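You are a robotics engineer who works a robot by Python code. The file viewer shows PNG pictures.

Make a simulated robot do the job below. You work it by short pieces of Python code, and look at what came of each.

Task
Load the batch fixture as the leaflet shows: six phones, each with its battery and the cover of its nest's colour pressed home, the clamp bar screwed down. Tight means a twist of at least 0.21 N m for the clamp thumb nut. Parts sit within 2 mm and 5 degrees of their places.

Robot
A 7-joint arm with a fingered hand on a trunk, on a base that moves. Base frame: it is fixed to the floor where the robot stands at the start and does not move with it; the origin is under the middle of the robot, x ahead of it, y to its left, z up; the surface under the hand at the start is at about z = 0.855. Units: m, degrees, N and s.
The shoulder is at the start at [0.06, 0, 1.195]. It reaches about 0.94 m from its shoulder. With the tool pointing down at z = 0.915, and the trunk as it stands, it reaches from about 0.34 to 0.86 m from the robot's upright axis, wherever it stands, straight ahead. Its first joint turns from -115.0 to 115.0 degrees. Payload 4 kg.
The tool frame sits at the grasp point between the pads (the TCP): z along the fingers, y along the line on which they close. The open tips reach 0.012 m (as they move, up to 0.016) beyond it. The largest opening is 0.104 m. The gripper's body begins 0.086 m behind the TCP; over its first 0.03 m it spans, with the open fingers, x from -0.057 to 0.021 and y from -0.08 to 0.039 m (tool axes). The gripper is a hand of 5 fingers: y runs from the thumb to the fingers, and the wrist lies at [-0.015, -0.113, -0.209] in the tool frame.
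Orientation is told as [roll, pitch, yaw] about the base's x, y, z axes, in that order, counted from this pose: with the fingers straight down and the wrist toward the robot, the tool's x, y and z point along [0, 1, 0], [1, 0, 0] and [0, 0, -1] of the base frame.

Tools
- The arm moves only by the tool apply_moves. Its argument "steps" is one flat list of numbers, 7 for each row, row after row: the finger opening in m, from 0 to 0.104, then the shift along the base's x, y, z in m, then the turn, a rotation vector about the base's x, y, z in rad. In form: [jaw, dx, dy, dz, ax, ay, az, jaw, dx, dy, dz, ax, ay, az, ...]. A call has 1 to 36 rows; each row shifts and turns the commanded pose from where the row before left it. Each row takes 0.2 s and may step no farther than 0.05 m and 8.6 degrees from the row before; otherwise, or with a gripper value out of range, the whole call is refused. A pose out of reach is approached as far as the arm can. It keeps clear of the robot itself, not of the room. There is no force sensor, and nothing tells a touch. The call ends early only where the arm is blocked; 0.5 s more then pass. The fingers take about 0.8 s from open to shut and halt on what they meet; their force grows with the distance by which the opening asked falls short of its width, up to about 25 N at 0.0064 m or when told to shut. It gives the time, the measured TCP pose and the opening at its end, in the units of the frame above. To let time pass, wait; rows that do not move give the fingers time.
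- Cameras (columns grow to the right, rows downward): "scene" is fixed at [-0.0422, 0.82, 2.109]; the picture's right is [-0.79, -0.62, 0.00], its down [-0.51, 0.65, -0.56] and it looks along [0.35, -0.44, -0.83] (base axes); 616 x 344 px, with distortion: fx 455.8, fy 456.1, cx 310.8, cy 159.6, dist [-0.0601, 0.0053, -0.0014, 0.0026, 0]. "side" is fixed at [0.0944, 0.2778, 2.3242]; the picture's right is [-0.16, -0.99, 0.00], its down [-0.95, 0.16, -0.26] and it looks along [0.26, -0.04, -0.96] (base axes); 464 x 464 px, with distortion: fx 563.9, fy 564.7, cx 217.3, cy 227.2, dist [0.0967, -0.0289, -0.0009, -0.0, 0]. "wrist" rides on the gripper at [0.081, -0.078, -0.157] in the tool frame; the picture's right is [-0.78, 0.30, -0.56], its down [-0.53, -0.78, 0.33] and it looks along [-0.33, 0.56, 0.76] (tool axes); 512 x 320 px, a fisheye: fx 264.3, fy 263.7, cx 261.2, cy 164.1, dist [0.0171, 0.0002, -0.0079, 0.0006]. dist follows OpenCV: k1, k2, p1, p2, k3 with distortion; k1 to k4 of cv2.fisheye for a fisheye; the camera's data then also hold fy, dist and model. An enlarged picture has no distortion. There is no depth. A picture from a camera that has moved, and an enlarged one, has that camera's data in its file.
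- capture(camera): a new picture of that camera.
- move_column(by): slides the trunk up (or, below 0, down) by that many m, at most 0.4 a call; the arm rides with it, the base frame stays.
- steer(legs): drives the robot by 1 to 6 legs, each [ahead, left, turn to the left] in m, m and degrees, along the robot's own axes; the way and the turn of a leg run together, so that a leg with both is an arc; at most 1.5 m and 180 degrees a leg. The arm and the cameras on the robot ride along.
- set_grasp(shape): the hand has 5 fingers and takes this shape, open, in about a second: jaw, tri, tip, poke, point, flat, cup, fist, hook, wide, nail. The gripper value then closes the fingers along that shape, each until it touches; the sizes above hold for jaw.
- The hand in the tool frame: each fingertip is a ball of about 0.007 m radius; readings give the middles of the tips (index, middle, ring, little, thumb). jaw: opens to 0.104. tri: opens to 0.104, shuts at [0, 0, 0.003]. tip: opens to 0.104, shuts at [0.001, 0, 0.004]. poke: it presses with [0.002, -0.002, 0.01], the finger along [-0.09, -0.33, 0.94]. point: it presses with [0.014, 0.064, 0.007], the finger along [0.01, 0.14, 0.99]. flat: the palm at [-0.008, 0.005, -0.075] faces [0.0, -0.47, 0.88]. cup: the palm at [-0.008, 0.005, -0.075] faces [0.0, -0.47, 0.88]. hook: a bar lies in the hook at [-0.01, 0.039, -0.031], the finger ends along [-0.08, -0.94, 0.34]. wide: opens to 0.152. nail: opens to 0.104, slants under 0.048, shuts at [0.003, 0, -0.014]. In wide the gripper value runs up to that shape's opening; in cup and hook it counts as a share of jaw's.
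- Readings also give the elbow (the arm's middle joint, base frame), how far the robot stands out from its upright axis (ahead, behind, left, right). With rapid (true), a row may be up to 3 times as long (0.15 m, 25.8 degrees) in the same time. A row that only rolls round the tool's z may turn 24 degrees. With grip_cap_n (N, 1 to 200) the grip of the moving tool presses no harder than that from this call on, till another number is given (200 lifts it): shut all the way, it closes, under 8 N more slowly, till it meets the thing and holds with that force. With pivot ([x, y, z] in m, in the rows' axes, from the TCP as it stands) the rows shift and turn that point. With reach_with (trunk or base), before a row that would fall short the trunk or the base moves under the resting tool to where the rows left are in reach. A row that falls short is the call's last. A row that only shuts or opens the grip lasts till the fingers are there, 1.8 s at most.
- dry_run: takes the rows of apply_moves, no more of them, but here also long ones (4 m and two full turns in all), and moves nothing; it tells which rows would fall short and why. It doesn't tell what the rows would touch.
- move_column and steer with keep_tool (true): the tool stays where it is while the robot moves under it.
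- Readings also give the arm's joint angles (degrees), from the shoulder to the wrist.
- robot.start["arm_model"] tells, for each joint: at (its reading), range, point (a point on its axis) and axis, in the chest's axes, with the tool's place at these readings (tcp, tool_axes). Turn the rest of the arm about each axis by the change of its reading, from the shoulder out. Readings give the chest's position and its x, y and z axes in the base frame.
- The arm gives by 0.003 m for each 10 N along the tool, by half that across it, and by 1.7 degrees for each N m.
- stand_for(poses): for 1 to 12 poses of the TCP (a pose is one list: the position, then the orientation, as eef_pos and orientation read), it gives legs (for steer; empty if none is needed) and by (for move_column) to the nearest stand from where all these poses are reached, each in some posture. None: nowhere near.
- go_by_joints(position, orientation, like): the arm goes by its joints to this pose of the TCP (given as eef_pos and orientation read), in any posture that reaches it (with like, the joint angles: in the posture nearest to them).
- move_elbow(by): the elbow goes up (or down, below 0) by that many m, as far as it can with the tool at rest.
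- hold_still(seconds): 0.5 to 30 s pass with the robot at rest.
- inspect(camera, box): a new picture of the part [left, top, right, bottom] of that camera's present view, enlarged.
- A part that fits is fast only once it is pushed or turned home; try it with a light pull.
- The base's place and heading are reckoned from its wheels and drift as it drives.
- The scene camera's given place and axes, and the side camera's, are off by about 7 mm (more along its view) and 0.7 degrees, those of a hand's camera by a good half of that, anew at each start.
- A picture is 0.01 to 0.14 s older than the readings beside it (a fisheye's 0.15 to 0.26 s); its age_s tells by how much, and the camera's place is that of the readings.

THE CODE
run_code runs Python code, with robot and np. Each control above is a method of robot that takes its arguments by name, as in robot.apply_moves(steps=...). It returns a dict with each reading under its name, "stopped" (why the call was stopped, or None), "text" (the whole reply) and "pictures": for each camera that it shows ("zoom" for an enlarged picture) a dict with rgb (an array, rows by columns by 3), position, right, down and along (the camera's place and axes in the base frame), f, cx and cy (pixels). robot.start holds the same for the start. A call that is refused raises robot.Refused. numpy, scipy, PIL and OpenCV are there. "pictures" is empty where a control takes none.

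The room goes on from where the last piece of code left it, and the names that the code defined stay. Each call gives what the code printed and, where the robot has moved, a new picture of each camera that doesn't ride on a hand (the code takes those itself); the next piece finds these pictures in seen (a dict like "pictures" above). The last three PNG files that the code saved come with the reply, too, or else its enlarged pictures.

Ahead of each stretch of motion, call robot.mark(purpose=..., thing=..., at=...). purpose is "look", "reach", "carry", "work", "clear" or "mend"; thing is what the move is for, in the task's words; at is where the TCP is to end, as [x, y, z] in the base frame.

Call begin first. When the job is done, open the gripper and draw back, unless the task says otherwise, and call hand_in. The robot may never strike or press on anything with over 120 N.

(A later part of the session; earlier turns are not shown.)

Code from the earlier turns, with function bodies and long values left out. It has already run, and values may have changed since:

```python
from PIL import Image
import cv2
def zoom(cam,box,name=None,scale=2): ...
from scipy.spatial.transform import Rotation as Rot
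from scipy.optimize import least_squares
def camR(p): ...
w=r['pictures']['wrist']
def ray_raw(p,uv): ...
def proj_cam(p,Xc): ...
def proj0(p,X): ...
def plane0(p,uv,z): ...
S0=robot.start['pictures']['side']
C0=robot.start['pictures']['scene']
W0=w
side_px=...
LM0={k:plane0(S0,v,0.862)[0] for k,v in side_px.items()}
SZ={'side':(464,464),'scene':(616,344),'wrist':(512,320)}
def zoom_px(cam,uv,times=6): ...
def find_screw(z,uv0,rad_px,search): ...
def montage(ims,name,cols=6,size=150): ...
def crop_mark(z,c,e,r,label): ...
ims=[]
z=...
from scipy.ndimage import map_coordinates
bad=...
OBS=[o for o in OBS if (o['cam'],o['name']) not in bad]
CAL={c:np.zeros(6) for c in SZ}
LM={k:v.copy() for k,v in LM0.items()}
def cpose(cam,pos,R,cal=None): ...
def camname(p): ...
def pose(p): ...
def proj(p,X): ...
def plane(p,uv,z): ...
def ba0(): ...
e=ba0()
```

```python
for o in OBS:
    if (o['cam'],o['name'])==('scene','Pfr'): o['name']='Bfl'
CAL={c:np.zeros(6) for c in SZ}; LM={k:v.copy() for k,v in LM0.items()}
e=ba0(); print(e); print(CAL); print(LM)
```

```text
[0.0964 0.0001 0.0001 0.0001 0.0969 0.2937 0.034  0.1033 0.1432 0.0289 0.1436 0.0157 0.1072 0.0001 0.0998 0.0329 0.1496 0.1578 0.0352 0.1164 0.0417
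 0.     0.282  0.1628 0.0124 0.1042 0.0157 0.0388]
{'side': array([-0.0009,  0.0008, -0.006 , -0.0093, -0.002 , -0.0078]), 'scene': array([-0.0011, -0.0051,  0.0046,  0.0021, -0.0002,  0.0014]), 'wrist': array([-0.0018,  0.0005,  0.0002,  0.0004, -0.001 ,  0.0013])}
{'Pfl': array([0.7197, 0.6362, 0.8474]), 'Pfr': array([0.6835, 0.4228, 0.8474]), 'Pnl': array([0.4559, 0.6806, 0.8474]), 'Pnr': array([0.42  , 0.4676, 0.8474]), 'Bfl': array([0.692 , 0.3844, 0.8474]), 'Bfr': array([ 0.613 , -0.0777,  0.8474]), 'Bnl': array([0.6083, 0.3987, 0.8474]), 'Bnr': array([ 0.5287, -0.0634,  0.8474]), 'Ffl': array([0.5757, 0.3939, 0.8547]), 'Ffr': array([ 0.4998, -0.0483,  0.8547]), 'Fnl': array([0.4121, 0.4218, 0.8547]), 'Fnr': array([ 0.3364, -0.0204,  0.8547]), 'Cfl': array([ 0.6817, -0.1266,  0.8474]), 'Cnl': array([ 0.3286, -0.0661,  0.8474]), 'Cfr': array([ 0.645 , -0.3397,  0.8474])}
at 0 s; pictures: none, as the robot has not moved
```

```python
def Rz(a): 
    a=np.radians(a); return np.array([[np.cos(a),-np.sin(a),0],[np.sin(a),np.cos(a),0],[0,0,1]])
# table frame: origin fixture centre (z=0 at fixture screws' height), u far, v left
TF=dict(o=np.mean([LM[k] for k in LM if k[0]=='F'],axis=0), yaw=np.degrees(np.arctan2(*(LM['Ffl']-LM['Ffr'])[[1,0]]))-90)
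def T2B(X): return np.array(X,float)@Rz(TF['yaw']).T+TF['o']
def B2T(X): return (np.array(X,float)-TF['o'])@Rz(TF['yaw'])
print(TF)
def ortho(p,c,half,res=0.0002,yaw=0):
    # c table coords (u,v,w); half=(hu,hv); picture: far is up, left is left
    hu,hv=(half,half) if np.isscalar(half) else half
    nu=int(round(hu/res)); nv=int(round(hv/res))
    uu,vv=np.meshgrid(-np.arange(-nu,nu+1)*res,-np.arange(-nv,nv+1)*res,indexing='ij')
    X=np.stack([uu,vv,0*uu],-1).reshape(-1,3)@Rz(yaw).T+np.array(c)
    q=proj(p,T2B(X)).reshape(2*nu+1,2*nv+1,2).astype(np.float32)
    return cv2.remap(p['rgb'],q[...,0],q[...,1],cv2.INTER_CUBIC)
LAST={'side':S0,'scene':C0,'wrist':W0}
def zoom_T(cam,c,times=6):
    uv=proj(LAST[cam],T2B(c))[0]
    return zoom_px(cam,uv,times)
def circle_fit(im,res,r0,search,sign=1,rtol=0.25):
    g=cv2.GaussianBlur(im.astype(np.float32).mean(2),(0,0),max(0.7,0.00015/res))
    n=(np.array(g.shape)-1)/2
    ang=np.linspace(0,2*np.pi,60,endpoint=False); cs,sn=np.cos(ang),np.sin(ang)
    def score(y,x,r):
        dr=0.0003/res
        a=map_coordinates(g,[y+(r-dr)*sn,x+(r-dr)*cs],order=1,mode='nearest'); b=map_coordinates(g,[y+(r+dr)*sn,x+(r+dr)*cs],order=1,mode='nearest')
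        d=sign*(a-b); return np.mean(np.tanh(d/25))
    s=search/res; best=max(((score(n[0]+dy,n[1]+dx,r0/res),dy,dx) for dy in np.arange(-s,s+.1,max(1,0.0004/res)) for dx in np.arange(-s,s+.1,max(1,0.0004/res))))
    y,x,r=n[0]+best[1],n[1]+best[2],r0/res
    for it in range(3):
        rr=np.arange(r*(1-rtol),r*(1+rtol),0.1)
        v=map_coordinates(g,[y+np.outer(sn,rr),x+np.outer(cs,rr)],order=1,mode='nearest')
        dv=-sign*np.gradient(cv2.GaussianBlur(v,(0,0),sigmaX=4,sigmaY=0.01),axis=1); ri=rr[np.argmax(dv,1)]
        s_=least_squares(lambda q:q[0]*sn+q[1]*cs+q[2]-ri,[0,0,r],loss='soft_l1',f_scale=0.4)
        y+=s_.x[0];x+=s_.x[1]; r=s_.x[2]
    return np.array([-(y-n[0])*res,-(x-n[1])*res,0]), r*res, score(y,x,r), (x,y,r)
def obs_screws(cam,view,names=None,search=0.003,skip=(),show=None,minscore=0.45):
    out=[]; P=LAST[cam]
    for k in (names or LM):
        if k in skip: continue
        X=LM[k]; pos,R=pose(P); v=(X-pos)@R
        if v[2]/np.linalg.norm(v)<0.6: continue
        uv=proj(P,X)[0]; W,H=SZ[cam]
        if not(8<uv[0]<W-8 and 8<uv[1]<H-8): continue
        c=B2T(X); z=zoom_T(cam,c,6 if np.linalg.norm(v)>0.25 else 4)
        im=ortho(z,c,0.011,0.0001)
        d,r,sc,(x,y,rp)=circle_fit(im,0.0001,0.004,search)
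        ok=sc>minscore and abs(r-0.004)<0.0005
        Xm=T2B(c+d); pos,R=pose(z); ray=(Xm-pos)@R; ray/=np.linalg.norm(ray)
        if ok: out.append(dict(cam=cam,name=k,ray=ray,pos=np.array(z['position']),R=camR(z),view=view))
        if show is not None:
            im=im.copy(); cv2.circle(im,(int(x*16),int(y*16)),int(rp*16),(255,0,0) if ok else (0,0,255),1,shift=4); cv2.putText(im,f'{cam} {k} {sc:.2f} {r*1e3:.2f}',(2,18),0,0.55,(255,255,0),1); show.append(im)
    return out
# fill in from the rectangle model
LM['Bfl']=LM['Bnl']+LM['Bfr']-LM['Bnr']; LM['Cnr']=LM['Cnl']+LM['Cfr']-LM['Cfl']
ims=[]; OBS=[]
for cam in SZ: OBS+=obs_screws(cam,0,show=ims)
montage(ims,'a.png',cols=8)
for k in LM: print(k,B2T(LM[k]))
```

```text
{'o': array([0.456 , 0.1867, 0.8547]), 'yaw': np.float64(-9.735991868874564)}
Pfl [ 0.1839  0.4875 -0.0073]
Pfr [ 0.1843  0.2712 -0.0073]
Pnl [-0.0836  0.4867 -0.0073]
Pnr [-0.083   0.2707 -0.0073]
Bfl [ 0.1997  0.2348 -0.0073]
Bfr [ 0.1994 -0.234  -0.0073]
Bnl [ 0.1142  0.2346 -0.0073]
Bnr [ 0.114  -0.2342 -0.0073]
Ffl [0.0829 0.2244 0.    ]
Ffr [ 0.0829 -0.2243  0.    ]
Fnl [-0.0831  0.2242  0.    ]
Fnr [-0.0828 -0.2244  0.    ]
Cfl [ 0.2754 -0.2707 -0.0073]
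Cnl [-0.0828 -0.2708 -0.0073]
Cfr [ 0.2752 -0.4869 -0.0073]
Cnr [-0.083  -0.4869 -0.0073]
at 0 s; pictures: a.png
```

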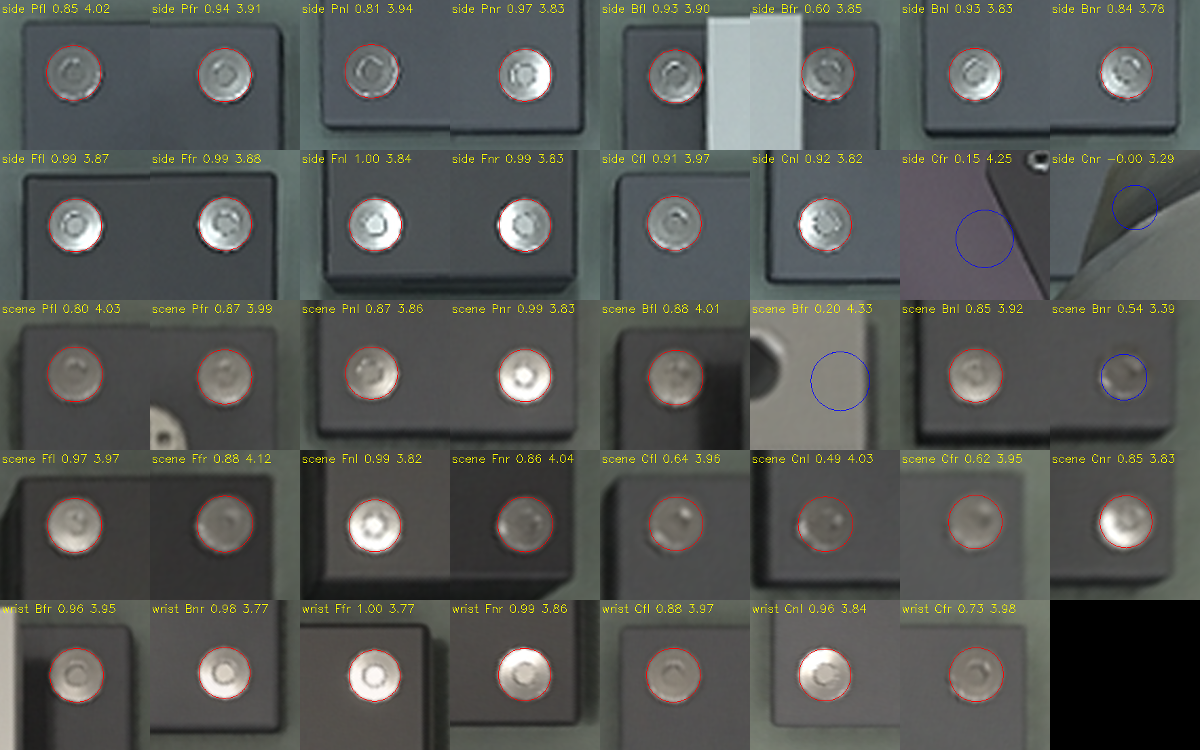

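```python
GEO=np.array([0.083,0.2243,0.184,0.2708,0.4869,0.2753,0.114,0.1995,0.2344,-0.0073])
def lm_table(g):
    au,av,pu,v1,v2,cu,b1,b2,bv,dz=g
    return {k:np.array(v) for k,v in dict(Pfl=(pu,v2,dz),Pfr=(pu,v1,dz),Pnl=(-au,v2,dz),Pnr=(-au,v1,dz),Bfl=(b2,bv,dz),Bfr=(b2,-bv,dz),Bnl=(b1,bv,dz),Bnr=(b1,-bv,dz),
      Ffl=(au,av,0),Ffr=(au,-av,0),Fnl=(-au,av,0),Fnr=(-au,-av,0),Cfl=(cu,-v1,dz),Cfr=(cu,-v2,dz),Cnl=(-au,-v1,dz),Cnr=(-au,-v2,dz)).items()}
XTRA=[]  # further residual functions
VIEW={}
def ba(verbose=True,sp=0.0004,sr=0.08):
    global GEO
    views=sorted({o['view'] for o in OBS if o['cam']=='wrist'})
    x0=np.r_[CAL['side'],CAL['scene'],CAL['wrist'],TF['o'],np.radians(TF['yaw']),GEO,np.zeros(6*len(views))]
    def un(x):
        cal={'side':x[:6],'scene':x[6:12],'wrist':x[12:18]}
        R=Rz(np.degrees(x[21]))
        lm={k:R@v+x[18:21] for k,v in lm_table(x[22:32]).items()}
        vw={v:x[32+6*i:38+6*i] for i,v in enumerate(views)}
        return cal,lm,vw
    def f(x):
        cal,lm,vw=un(x); res=[]; cache={}
        for o in OBS:
            key=(o['cam'],o['view'] if o['cam']=='wrist' else 0)
            if key not in cache:
                pos,R=cpose(o['cam'],o['pos'],o['R'],cal)
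                if o['cam']=='wrist':
                    d=vw[o['view']]; pos=pos+d[:3]; R=Rot.from_rotvec(d[3:]).as_matrix()@R
                cache[key]=(pos,R)
            pos,R=cache[key]
            v=(lm[o['name']]-pos)@R
            res.append((v-o['ray']*np.linalg.norm(v))/0.00012)
        res=list(np.concatenate(res))
        for c,(a,b) in {'side':(.007,.7),'scene':(.007,.7),'wrist':(.004,.4)}.items():
            res+=list(cal[c][:3]/a*1.5)+list(cal[c][3:]/np.radians(b)*1.5)
        for v in views: res+=list(vw[v][:3]/sp)+list(vw[v][3:]/np.radians(sr))
        for g in XTRA: res+=list(g(x,cal,lm))
        return np.array(res)
    s=least_squares(f,x0,x_scale=0.001,loss='soft_l1',f_scale=2.5)
    cal,lm,vw=un(s.x); CAL.update(cal); LM.update(lm); VIEW.update(vw); GEO=s.x[22:32].copy()
    TF['o']=s.x[18:21].copy(); TF['yaw']=np.degrees(s.x[21])
    r=np.linalg.norm(s.fun[:3*len(OBS)].reshape(-1,3)*0.12,axis=1)
    sd=np.sqrt(np.diag(np.linalg.pinv(s.jac.T@s.jac)))
    if verbose:
        print('rms mm',np.sqrt((r**2).mean()).round(3),'max',r.max().round(3),[(o['cam'],o['name'],o['view'],round(a,2)) for o,a in zip(OBS,r) if a>0.35])
        print('TF',TF['o'],round(TF['yaw'],3),'sd',sd[18:21]*1e3,np.degrees(sd[21]).round(3)); print('GEO',GEO*1e3)
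        print('wrist',CAL['wrist'][:3]*1e3,np.degrees(CAL['wrist'][3:]),'sd',sd[12:15]*1e3)
        for v in views[-6:]: print(' view',v,vw[v][:3]*1e3,np.degrees(vw[v][3:]))
    return s
ba()
def tiles(cam,ulim,vlim,w=0.0):
    P=LAST[cam]; q=proj(P,T2B([[u,v,w] for u in ulim for v in vlim])); W,H=SZ[cam]
    w_=W/6; h_=w_ if cam=='side' else H/6
    lo=q.min(0); hi=q.max(0); out=[]
    for x in np.arange(lo[0]+w_*0.35,hi[0]+w_*0.45,w_*0.8):
        for y in np.arange(lo[1]+h_*0.35,hi[1]+h_*0.45,h_*0.8):
            out.append(zoom_px(cam,(x,y)))
    return out
def mosaic(ts,c,half,res=0.0002,yaw=0):
    hu,hv=(half,half) if np.isscalar(half) else half
    nu=int(round(hu/res)); nv=int(round(hv/res))
    uu,vv=np.meshgrid(-np.arange(-nu,nu+1)*res,-np.arange(-nv,nv+1)*res,indexing='ij')
    X=T2B(np.stack([uu,vv,0*uu],-1).reshape(-1,3)@Rz(yaw).T+np.array(c))
    out=np.zeros((2*nu+1,2*nv+1,3),np.uint8); best=np.zeros(out.shape[:2])
    cs=X.reshape(2*nu+1,2*nv+1,3)[::max(1,nu//6),::max(1,nv//6)].reshape(-1,3)
    for p in ts:
        H,W=p['rgb'].shape[:2]; qq=proj(p,cs)
        if qq[:,0].max()<-30 or qq[:,0].min()>W+30 or qq[:,1].max()<-30 or qq[:,1].min()>H+30: continue
        q=proj(p,X).reshape(2*nu+1,2*nv+1,2).astype(np.float32)
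        m=np.minimum(np.minimum(q[...,0],W-1-q[...,0]),np.minimum(q[...,1],H-1-q[...,1]))
        im=cv2.remap(p['rgb'],q[...,0],q[...,1],cv2.INTER_CUBIC); k=m>best; out[k]=im[k]; best[k]=m[k]
    return out
TS0=tiles('side',(-0.1,0.29),(-0.5,0.5)); TC0=tiles('scene',(-0.1,0.29),(-0.5,0.5))
print(len(TS0),len(TC0))
Image.fromarray(mosaic(TS0,(0.095,0,0.005),(0.2,0.5),0.0006)).save('a.png')
Image.fromarray(mosaic(TC0,(0.095,0,0.005),(0.2,0.5),0.0006)).save('b.png')
```

```text
rms mm 0.073 max 0.176 []
TF [0.4533 0.1861 0.8542] -9.661 sd [2.3587 2.3227 3.7387] 0.18
GEO [ 82.8992 224.3769 183.9881 270.8717 487.1704 275.0269 114.1617 199.1501 234.4909  -7.1551]
wrist [-1.7657  1.3618  0.0017] [-0.1049 -0.119  -0.0516] sd [2.2457 2.3842 2.591 ]
 view 0 [-0.0347  0.0138 -0.0313] [0.0029 0.0145 0.0018]
21 24
at 0 s; pictures: a.png, b.png
```

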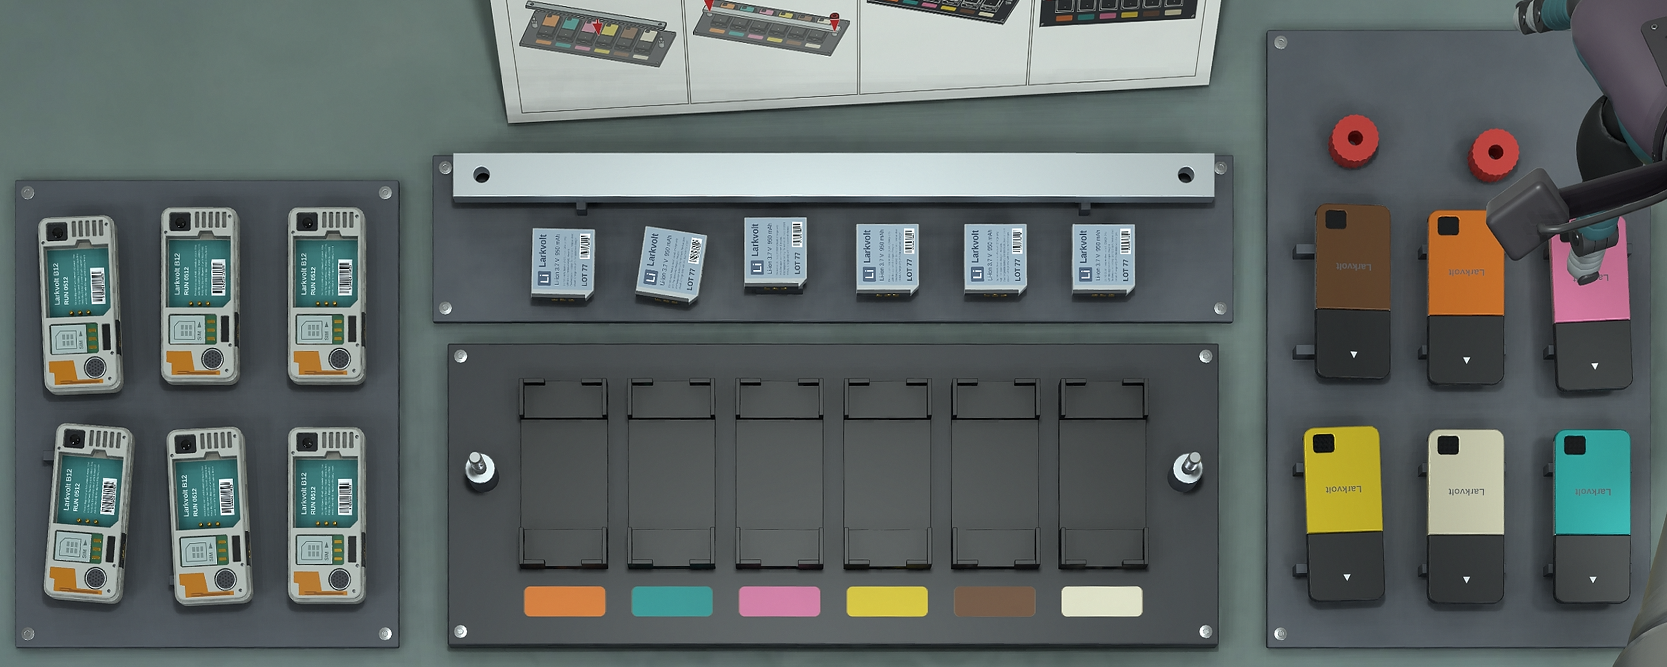

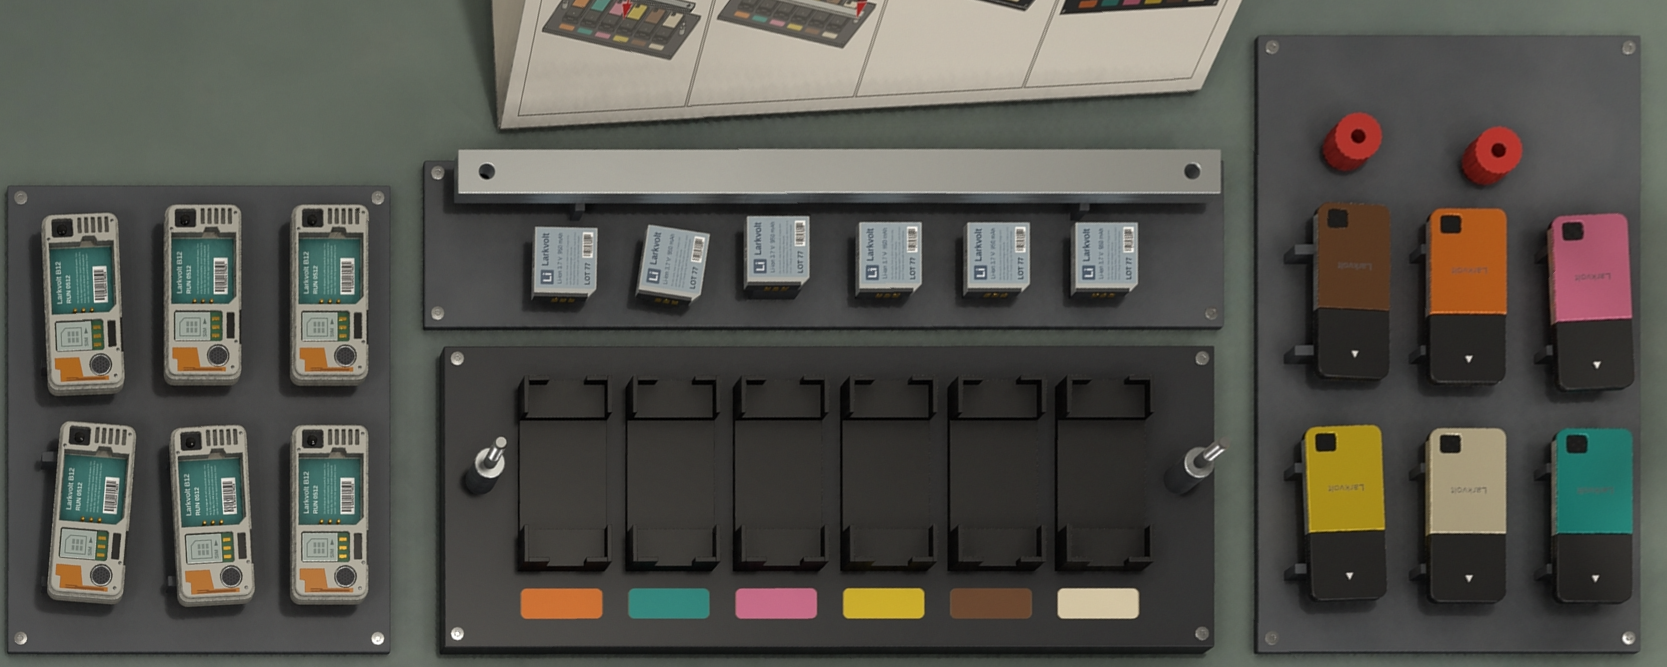

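```python
def px2T(x,y): return np.array([0.095+(333-y)*0.0006,(833-x)*0.0006])
def hp(im,res,s=0.002):
    g=im.astype(np.float32).mean(2); g=cv2.GaussianBlur(g,(0,0),0.0004/res); return g-cv2.GaussianBlur(g,(0,0),s/res)
def sweep(A,B,c,half,ws,res=0.00025,w0=0.005):
    # follows camera A's ray through (c,w0)
    pa=B2T(pose(A[0])[0]); c3=np.r_[c[:2],w0]; sc=[]
    for w_ in ws:
        X=pa+(c3-pa)*(w_-pa[2])/(w0-pa[2])
        a=hp(mosaic(A,X,half,res),res); b=hp(mosaic(B,X,half,res),res)
        sc.append((a*b).sum()/np.sqrt((a*a).sum()*(b*b).sum()))
    sc=np.array(sc); i=np.clip(np.argmax(sc),1,len(ws)-2)
    d=(sc[i-1]-sc[i+1])/(2*(sc[i-1]-2*sc[i]+sc[i+1])); w_=ws[i]+d*(ws[1]-ws[0])
    return pa+(c3-pa)*(w_-pa[2])/(w0-pa[2]), sc[i]
ws=np.arange(-0.012,0.045,0.001)
for n,(x,y,h) in dict(ph_bottom=(325,583,0.009),ph_top=(335,442,0.007),ph_bay=(325,490,0.012),ph2_bottom=(325,363,0.009),ph2_bay=(325,270,0.012),bat1=(563,260,0.012),bat6=(1103,257,0.012),cov_tri=(1347,577,0.006),cov_cam=(1323,443,0.008),cov_line=(1465,534,0.008),
   nut=(1355,137,0.007),barL=(481,175,0.007),barR=(1185,175,0.007),label=(565,601,0.012),studL=(476,458,0.005),studR=(1195,458,0.005)).items():
    X,s=sweep(TS0,TC0,px2T(x,y),h,ws); print(n,X*1e3,round(s,2))
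```

```text
ph_bottom [-56.8804 303.1698  13.8164] 0.92
ph_top [ 27.1028 297.1322  14.2228] 0.95
ph_bay [ -0.1102 304.13     8.6235] 0.9
ph2_bottom [ 74.3168 303.1624  13.8561] 0.93
ph2_bay [131.6131 304.1562   8.4817] 0.88
bat1 [137.4033 161.6442   9.0487] 0.91
bat6 [ 139.0617 -161.4122    9.4435] 0.87
cov_tri [ -52.1625 -307.5807    8.5347] 0.96
cov_cam [  28.2341 -293.3712    7.8327] 0.96
cov_line [ -26.1321 -378.5615    7.2812] 0.98
nut [ 211.0537 -312.2802    8.9134] 0.96
barL [186.7497 210.2253  13.0351] 0.9
barR [ 186.7321 -209.8607   13.0814] 0.88
label [-64.5066 161.3468  -1.2804] 0.99
studL [  9.0326 209.0806  46.5049] 0.49
studR [  22.8071 -219.0039   -5.6231] 0.34
at 0 s; pictures: none, as the robot has not moved
```

```python
def grid(im,c,res,step=0.005,lab=2,yaw=0):
    im=im.copy(); H,W=im.shape[:2]; cy,cx=(H-1)/2,(W-1)/2
    ov=im.copy()
    for k in range(int(np.ceil((c[0]-cy*res)/step)),int((c[0]+cy*res)/step)+1):
        y=int(round(cy-(k*step-c[0])/res)); cv2.line(ov,(0,y),(W,y),(255,255,0) if k%lab==0 else (0,200,255),1)
        if k%lab==0: cv2.putText(im,f'{k*step*1e3:.0f}',(2,y-2),0,0.4,(255,80,80),1); cv2.putText(ov,f'{k*step*1e3:.0f}',(2,y-2),0,0.4,(255,80,80),1)
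    for k in range(int(np.ceil((c[1]-cx*res)/step)),int((c[1]+cx*res)/step)+1):
        x=int(round(cx-(k*step-c[1])/res)); cv2.line(ov,(x,0),(x,H),(255,255,0) if k%lab==0 else (0,200,255),1)
        if k%lab==0: cv2.putText(im,f'{k*step*1e3:.0f}',(x+2,12),0,0.4,(255,80,80),1); cv2.putText(ov,f'{k*step*1e3:.0f}',(x+2,12),0,0.4,(255,80,80),1)
    return cv2.addWeighted(im,0.78,ov,0.22,0)
def gam(im,g): return (255*(im/255.)**g).astype(np.uint8)
def pair(c,half,res,name,g=1,srcs=None,gain=1):
    ims=[grid(np.clip(gam(mosaic(t,c,half,res),g)*float(gain),0,255).astype(np.uint8),c,res) for t in (srcs or (TS0,TC0))]
    Image.fromarray(np.hstack(ims)).save(name)
pair((-0.015,0.303,0.0138),(0.062,0.036),0.00012,'a.png')
pair((0,0.1615,0.008),(0.066,0.036),0.00012,'b.png',gain=2.2)
pair((0.137,0.1615,0.009),(0.034,0.03),0.0001,'c.png')
```

```text
at 0 s; pictures: a.png, b.png, c.png
```

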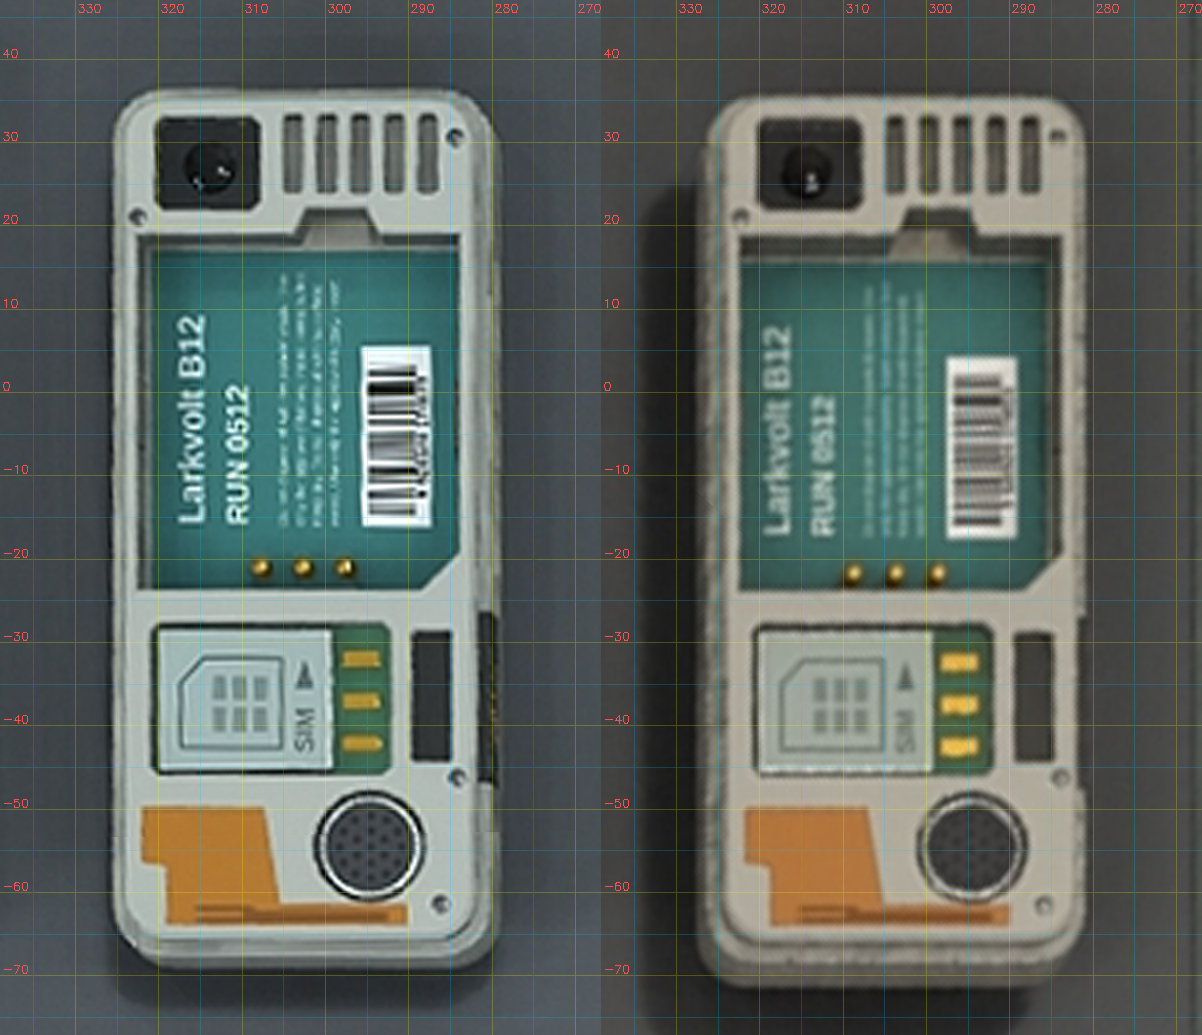

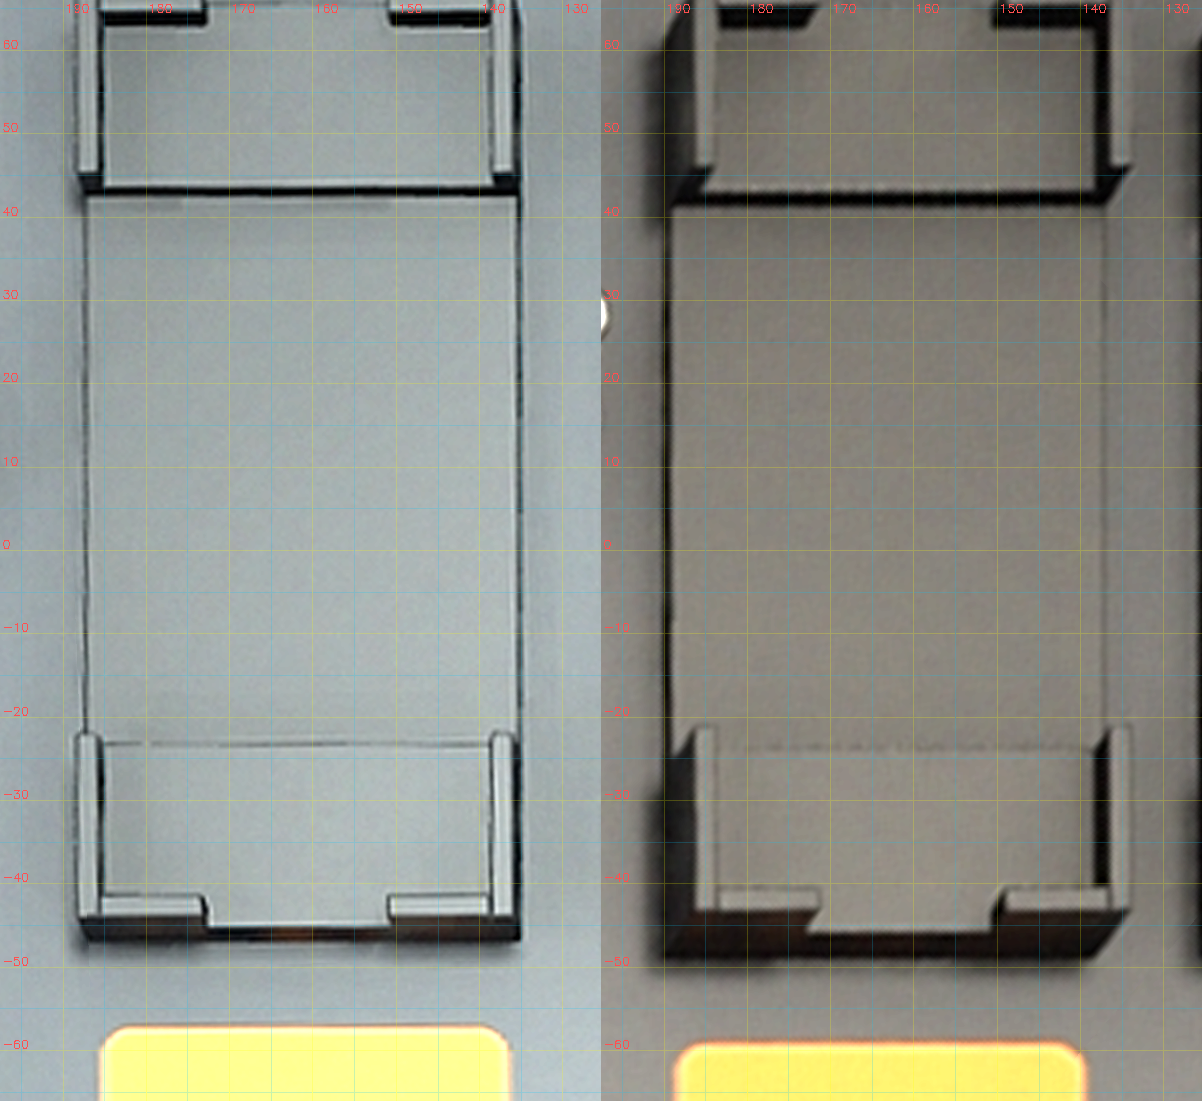

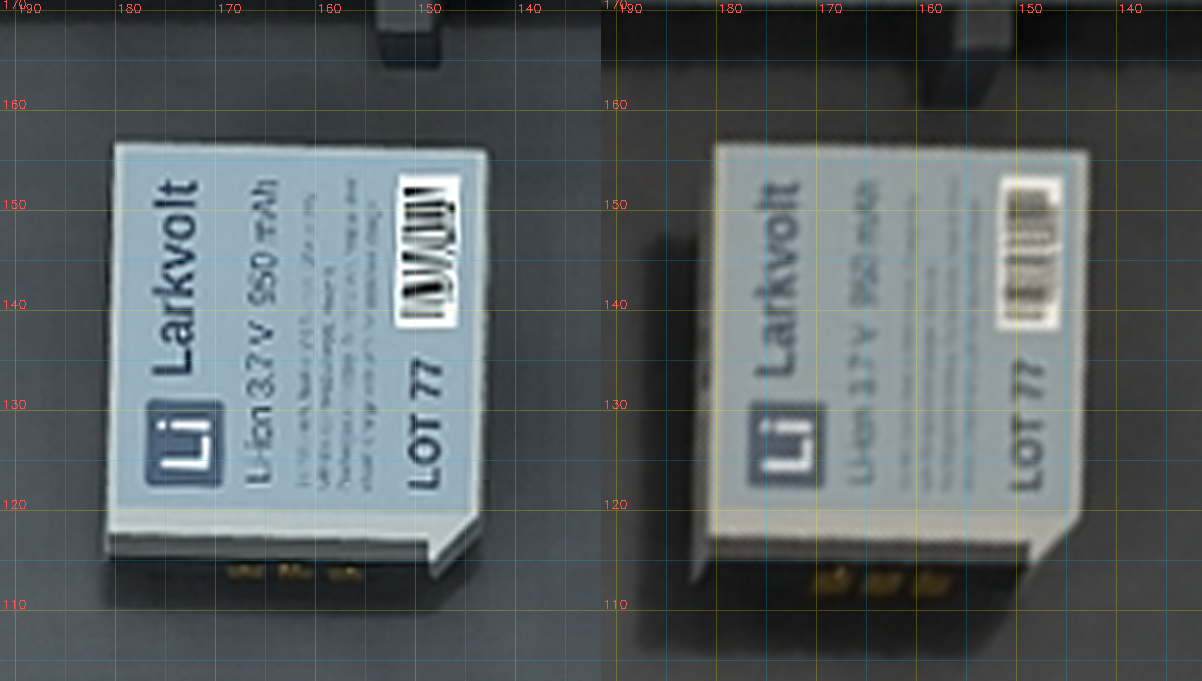

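```python
R0=np.array([[0,1,0],[1,0,0],[0,0,-1.]]).T
def ori2R(o): return Rot.from_euler('xyz',o,degrees=True).as_matrix()@R0
def R2ori(R): return Rot.from_matrix(R@R0.T).as_euler('xyz',degrees=True)
ST=dict(robot.start)
Rt=ori2R(ST['orientation']); pt=np.array(ST['eef_pos'])
print('cam in tool',(W0['position']-pt)@Rt, Rt.T@camR(W0))
def tips_B(st): return np.array(st['fingertips'])@ori2R(st['orientation']).T+np.array(st['eef_pos'])
def draw_ball(im,p,X,r,s,col=(255,255,0)):
    pos,R=pose(p); d=X-pos; L=np.linalg.norm(d); d/=L
    a=np.cross(d,[0,0,1.]); a/=np.linalg.norm(a); b=np.cross(d,a)
    t=np.linspace(0,2*np.pi,40)
    q=proj(p,X+r*(np.outer(np.cos(t),a)+np.outer(np.sin(t),b)))
    for k in q: cv2.circle(im,(int((k[0]+.5)*s*16-8),int((k[1]+.5)*s*16-8)),14,col,-1,shift=4)
def tipview(cam,st,i,size=450):
    X=tips_B(st)[i]; uv=proj(LAST[cam],X)[0]; z=zoom_px(cam,uv,6)
    s=4 if cam!='wrist' else 2
    im=cv2.resize(z['rgb'],None,fx=s,fy=s,interpolation=cv2.INTER_CUBIC)
    for Y in tips_B(st): draw_ball(im,z,Y,0.007,s)
    c=(proj(z,X)[0]+.5)*s
    return cv2.warpAffine(im,np.array([[1,0,size/2-c[0]],[0,1,size/2-c[1]]]),(size,size))
ims=[tipview(c,ST,i) for i in (0,4) for c in ('scene','side','wrist')]
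montage(ims,'a.png',cols=3,size=450)
```

```text
cam in tool [ 0.0805 -0.0778 -0.1552] [[-0.7765 -0.5338 -0.3348]
 [ 0.2951 -0.7775  0.5553]
 [-0.5568  0.3324  0.7613]]
at 0 s; pictures: a.png
```

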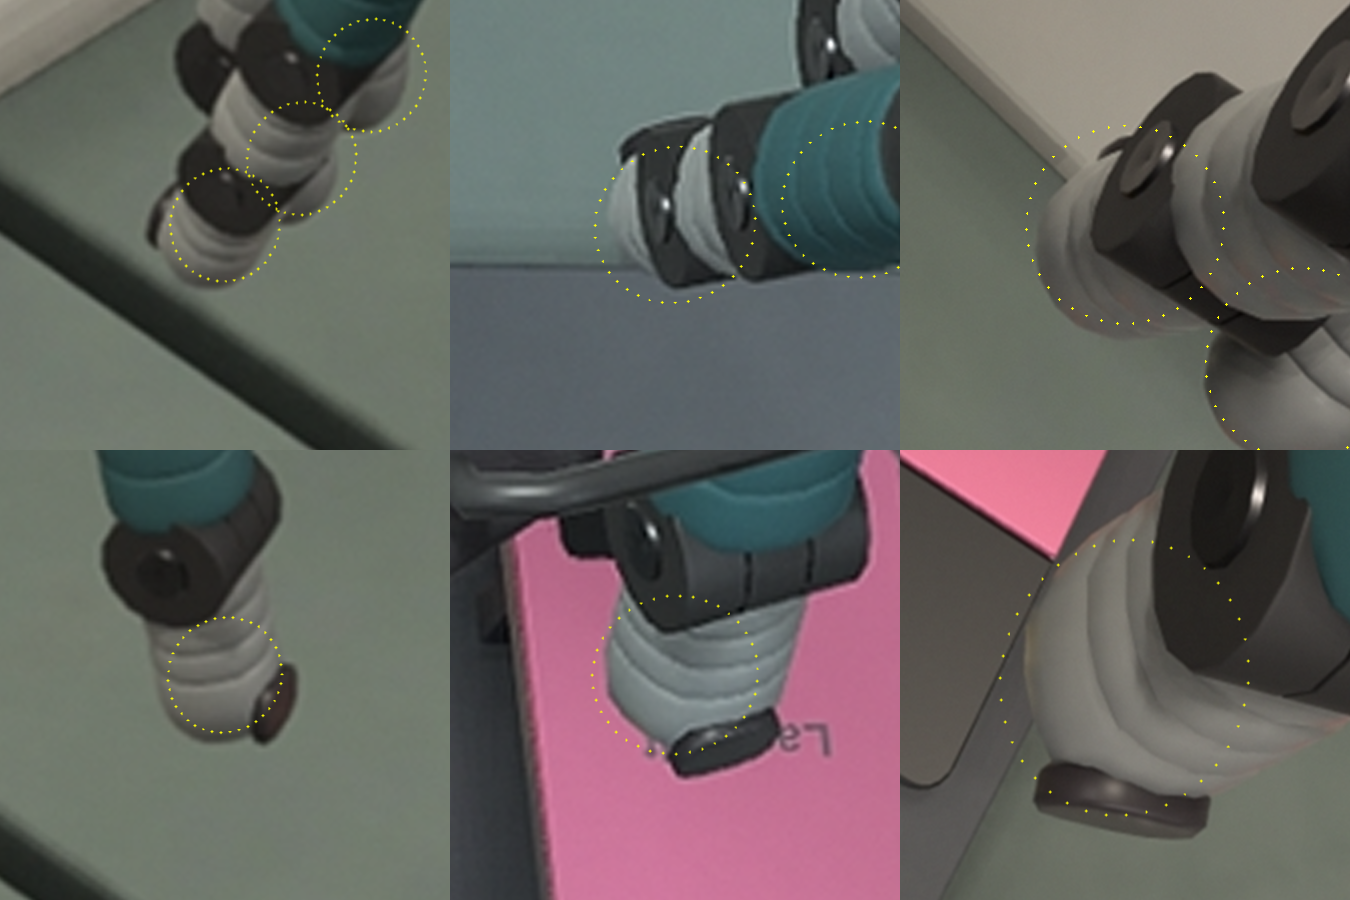

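```python
pair((-0.016,-0.3785,0.008),(0.062,0.036),0.00012,'a.png',g=0.7)
z1=zoom_T('scene',(0.0105,0.21,0.02)); z2=zoom_T('scene',(0.187,0.2,0.005)); z3=zoom_T('scene',(0.2,-0.34,0)); z4=zoom_T('scene',(-0.016,0.38,0.005))
Image.fromarray(gam(np.vstack([np.hstack([z1['rgb'],z2['rgb']]),np.hstack([z3['rgb'],z4['rgb']])]),0.65)).resize((1848,1038),Image.LANCZOS).save('b.png')
TW0=[zoom_T('wrist',c) for c in [(0.0105,-0.17,0.005),(0.0105,-0.21,0.005),(0.14,-0.16,0.005),(0.2,-0.34,0),(0.11,-0.31,0.005),(0.11,-0.38,0.005),(0.11,-0.455,0.005),(-0.016,-0.305,0.005),(-0.016,-0.38,0.005)]]
Image.fromarray(gam(np.vstack([np.hstack([TW0[0]['rgb'],TW0[2]['rgb']]),np.hstack([TW0[3]['rgb'],TW0[7]['rgb']])]),0.65)).resize((1300,1300),Image.LANCZOS).save('c.png')
```

```text
at 0 s; pictures: a.png, b.png, c.png
```

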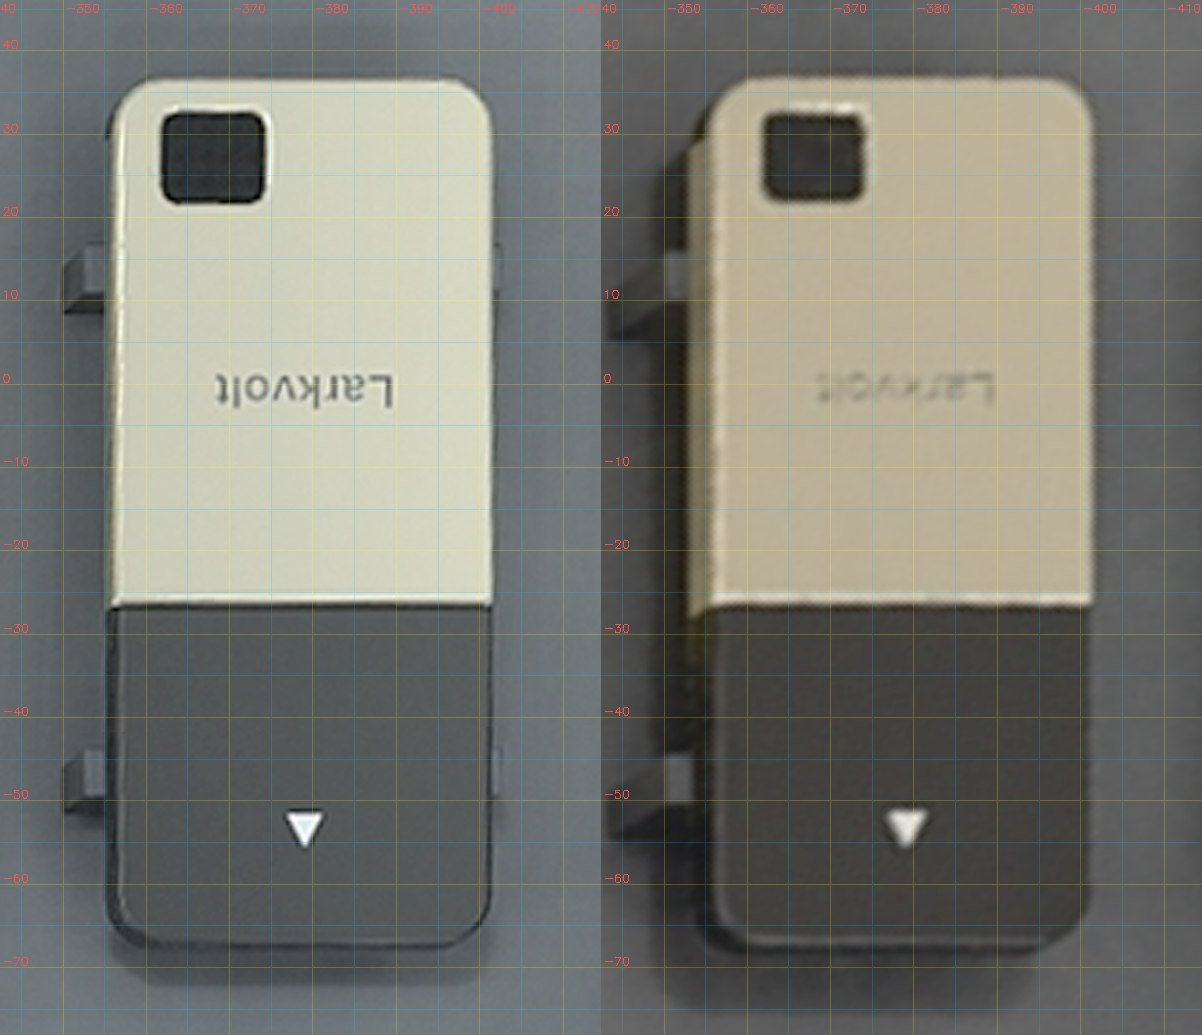

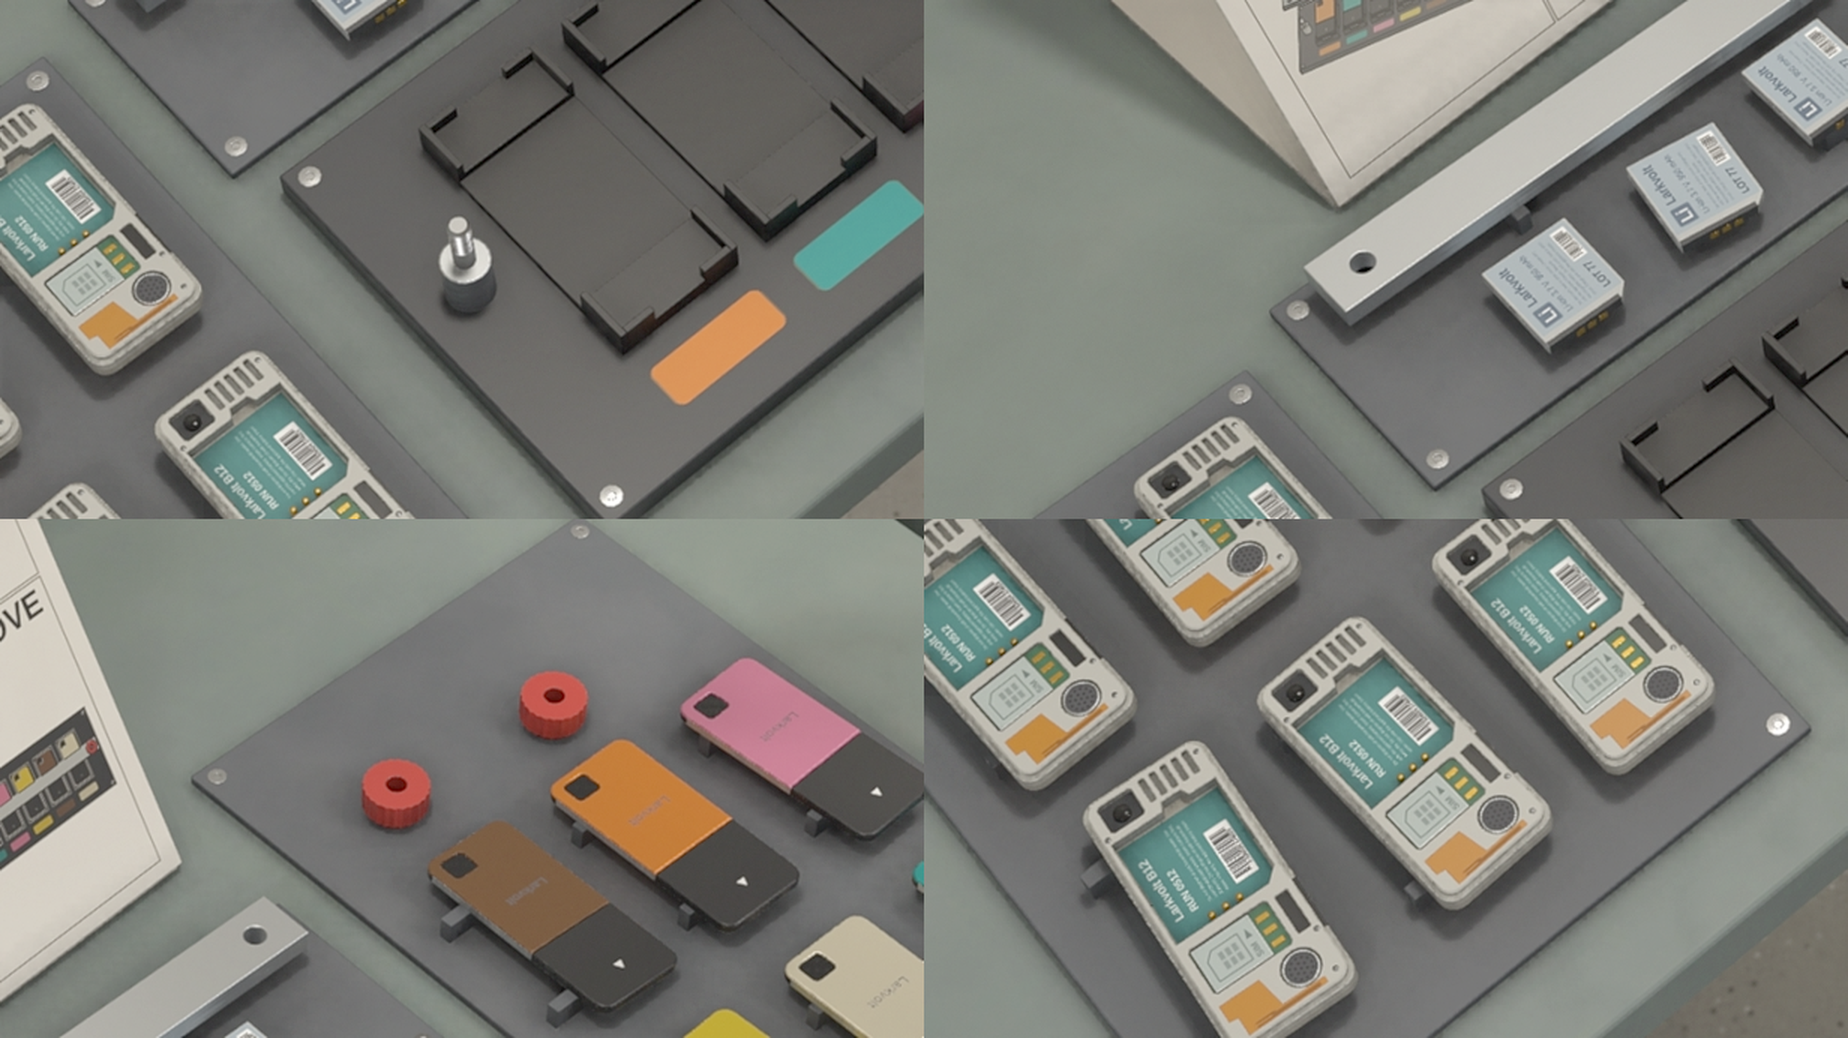

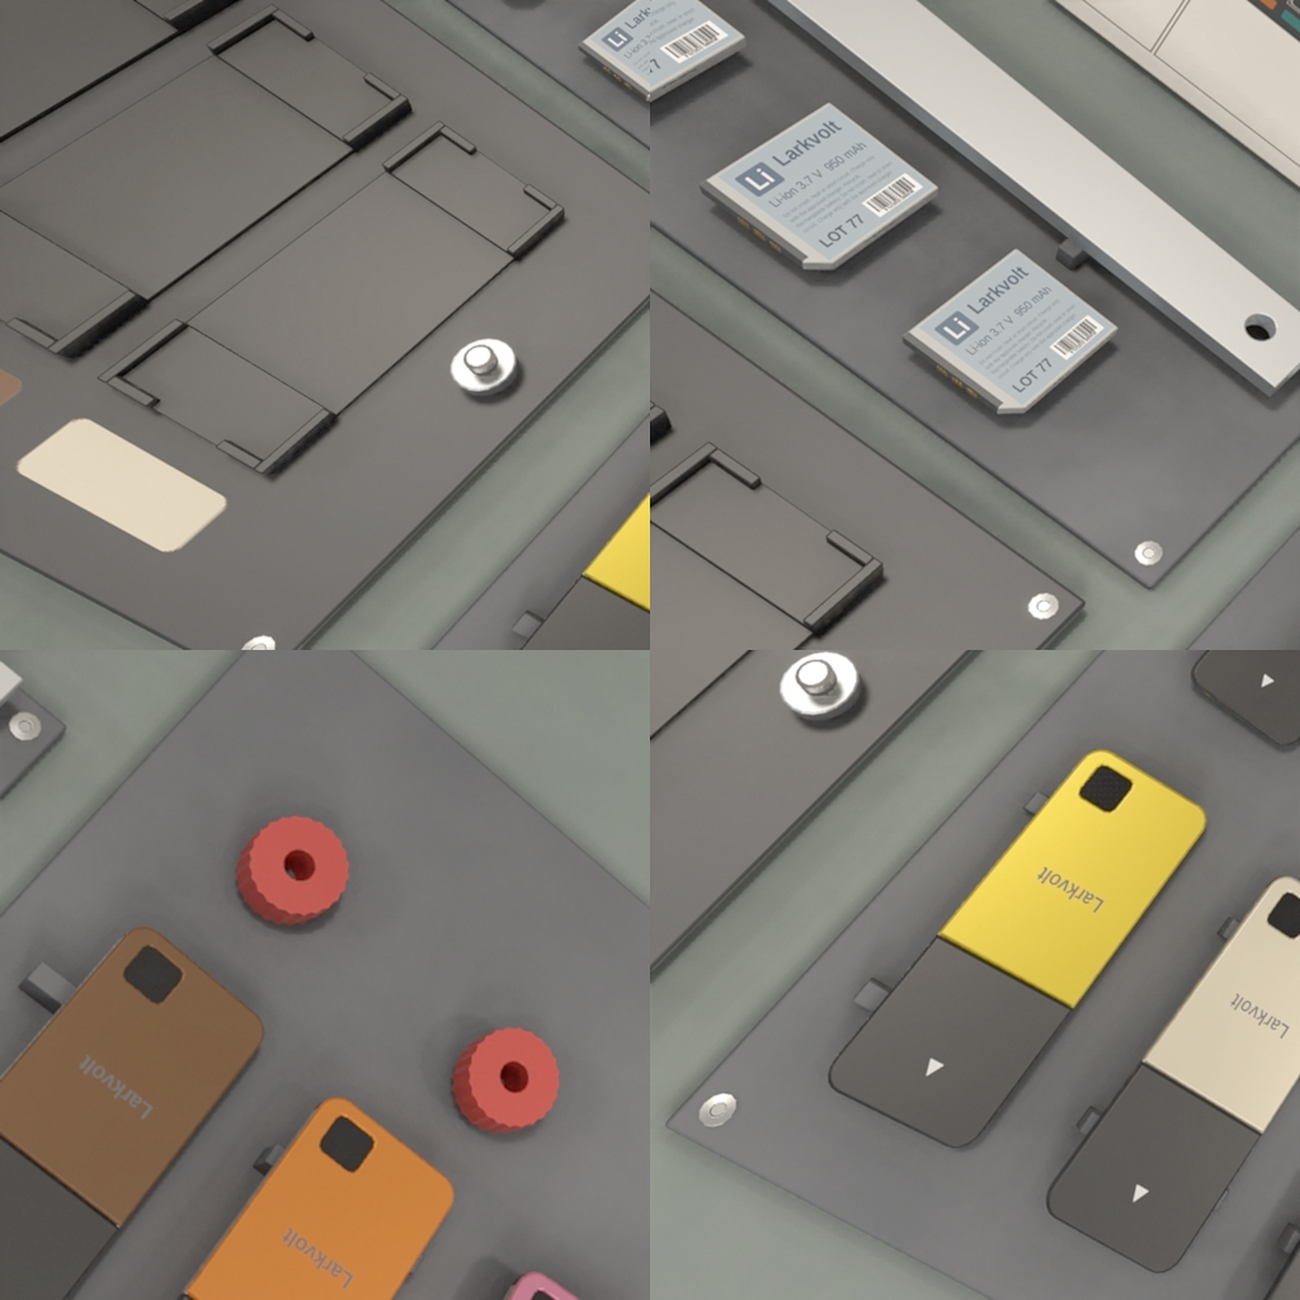

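```python
import matplotlib
matplotlib.use('Agg')
import matplotlib.pyplot as plt
def sample(ts,X):
    X=T2B(np.array(X).reshape(-1,3)); out=np.zeros((len(X),3)); best=np.zeros(len(X))
    for p in ts:
        H,W=p['rgb'].shape[:2]; q=proj(p,X)
        m=np.minimum(np.minimum(q[:,0],W-1-q[:,0]),np.minimum(q[:,1],H-1-q[:,1])); k=m>best
        if k.any():
            for ch in range(3): out[k,ch]=map_coordinates(p['rgb'][...,ch].astype(np.float32),[q[k,1],q[k,0]],order=3,mode='nearest')
            best[k]=m[k]
    return out
print('ok')
```

```text
Traceback (most recent call last):
  File "code16", line 2, in <module>
    import matplotlib
ModuleNotFoundError: No module named 'matplotlib'
at 0 s; pictures: none, as the robot has not moved
```

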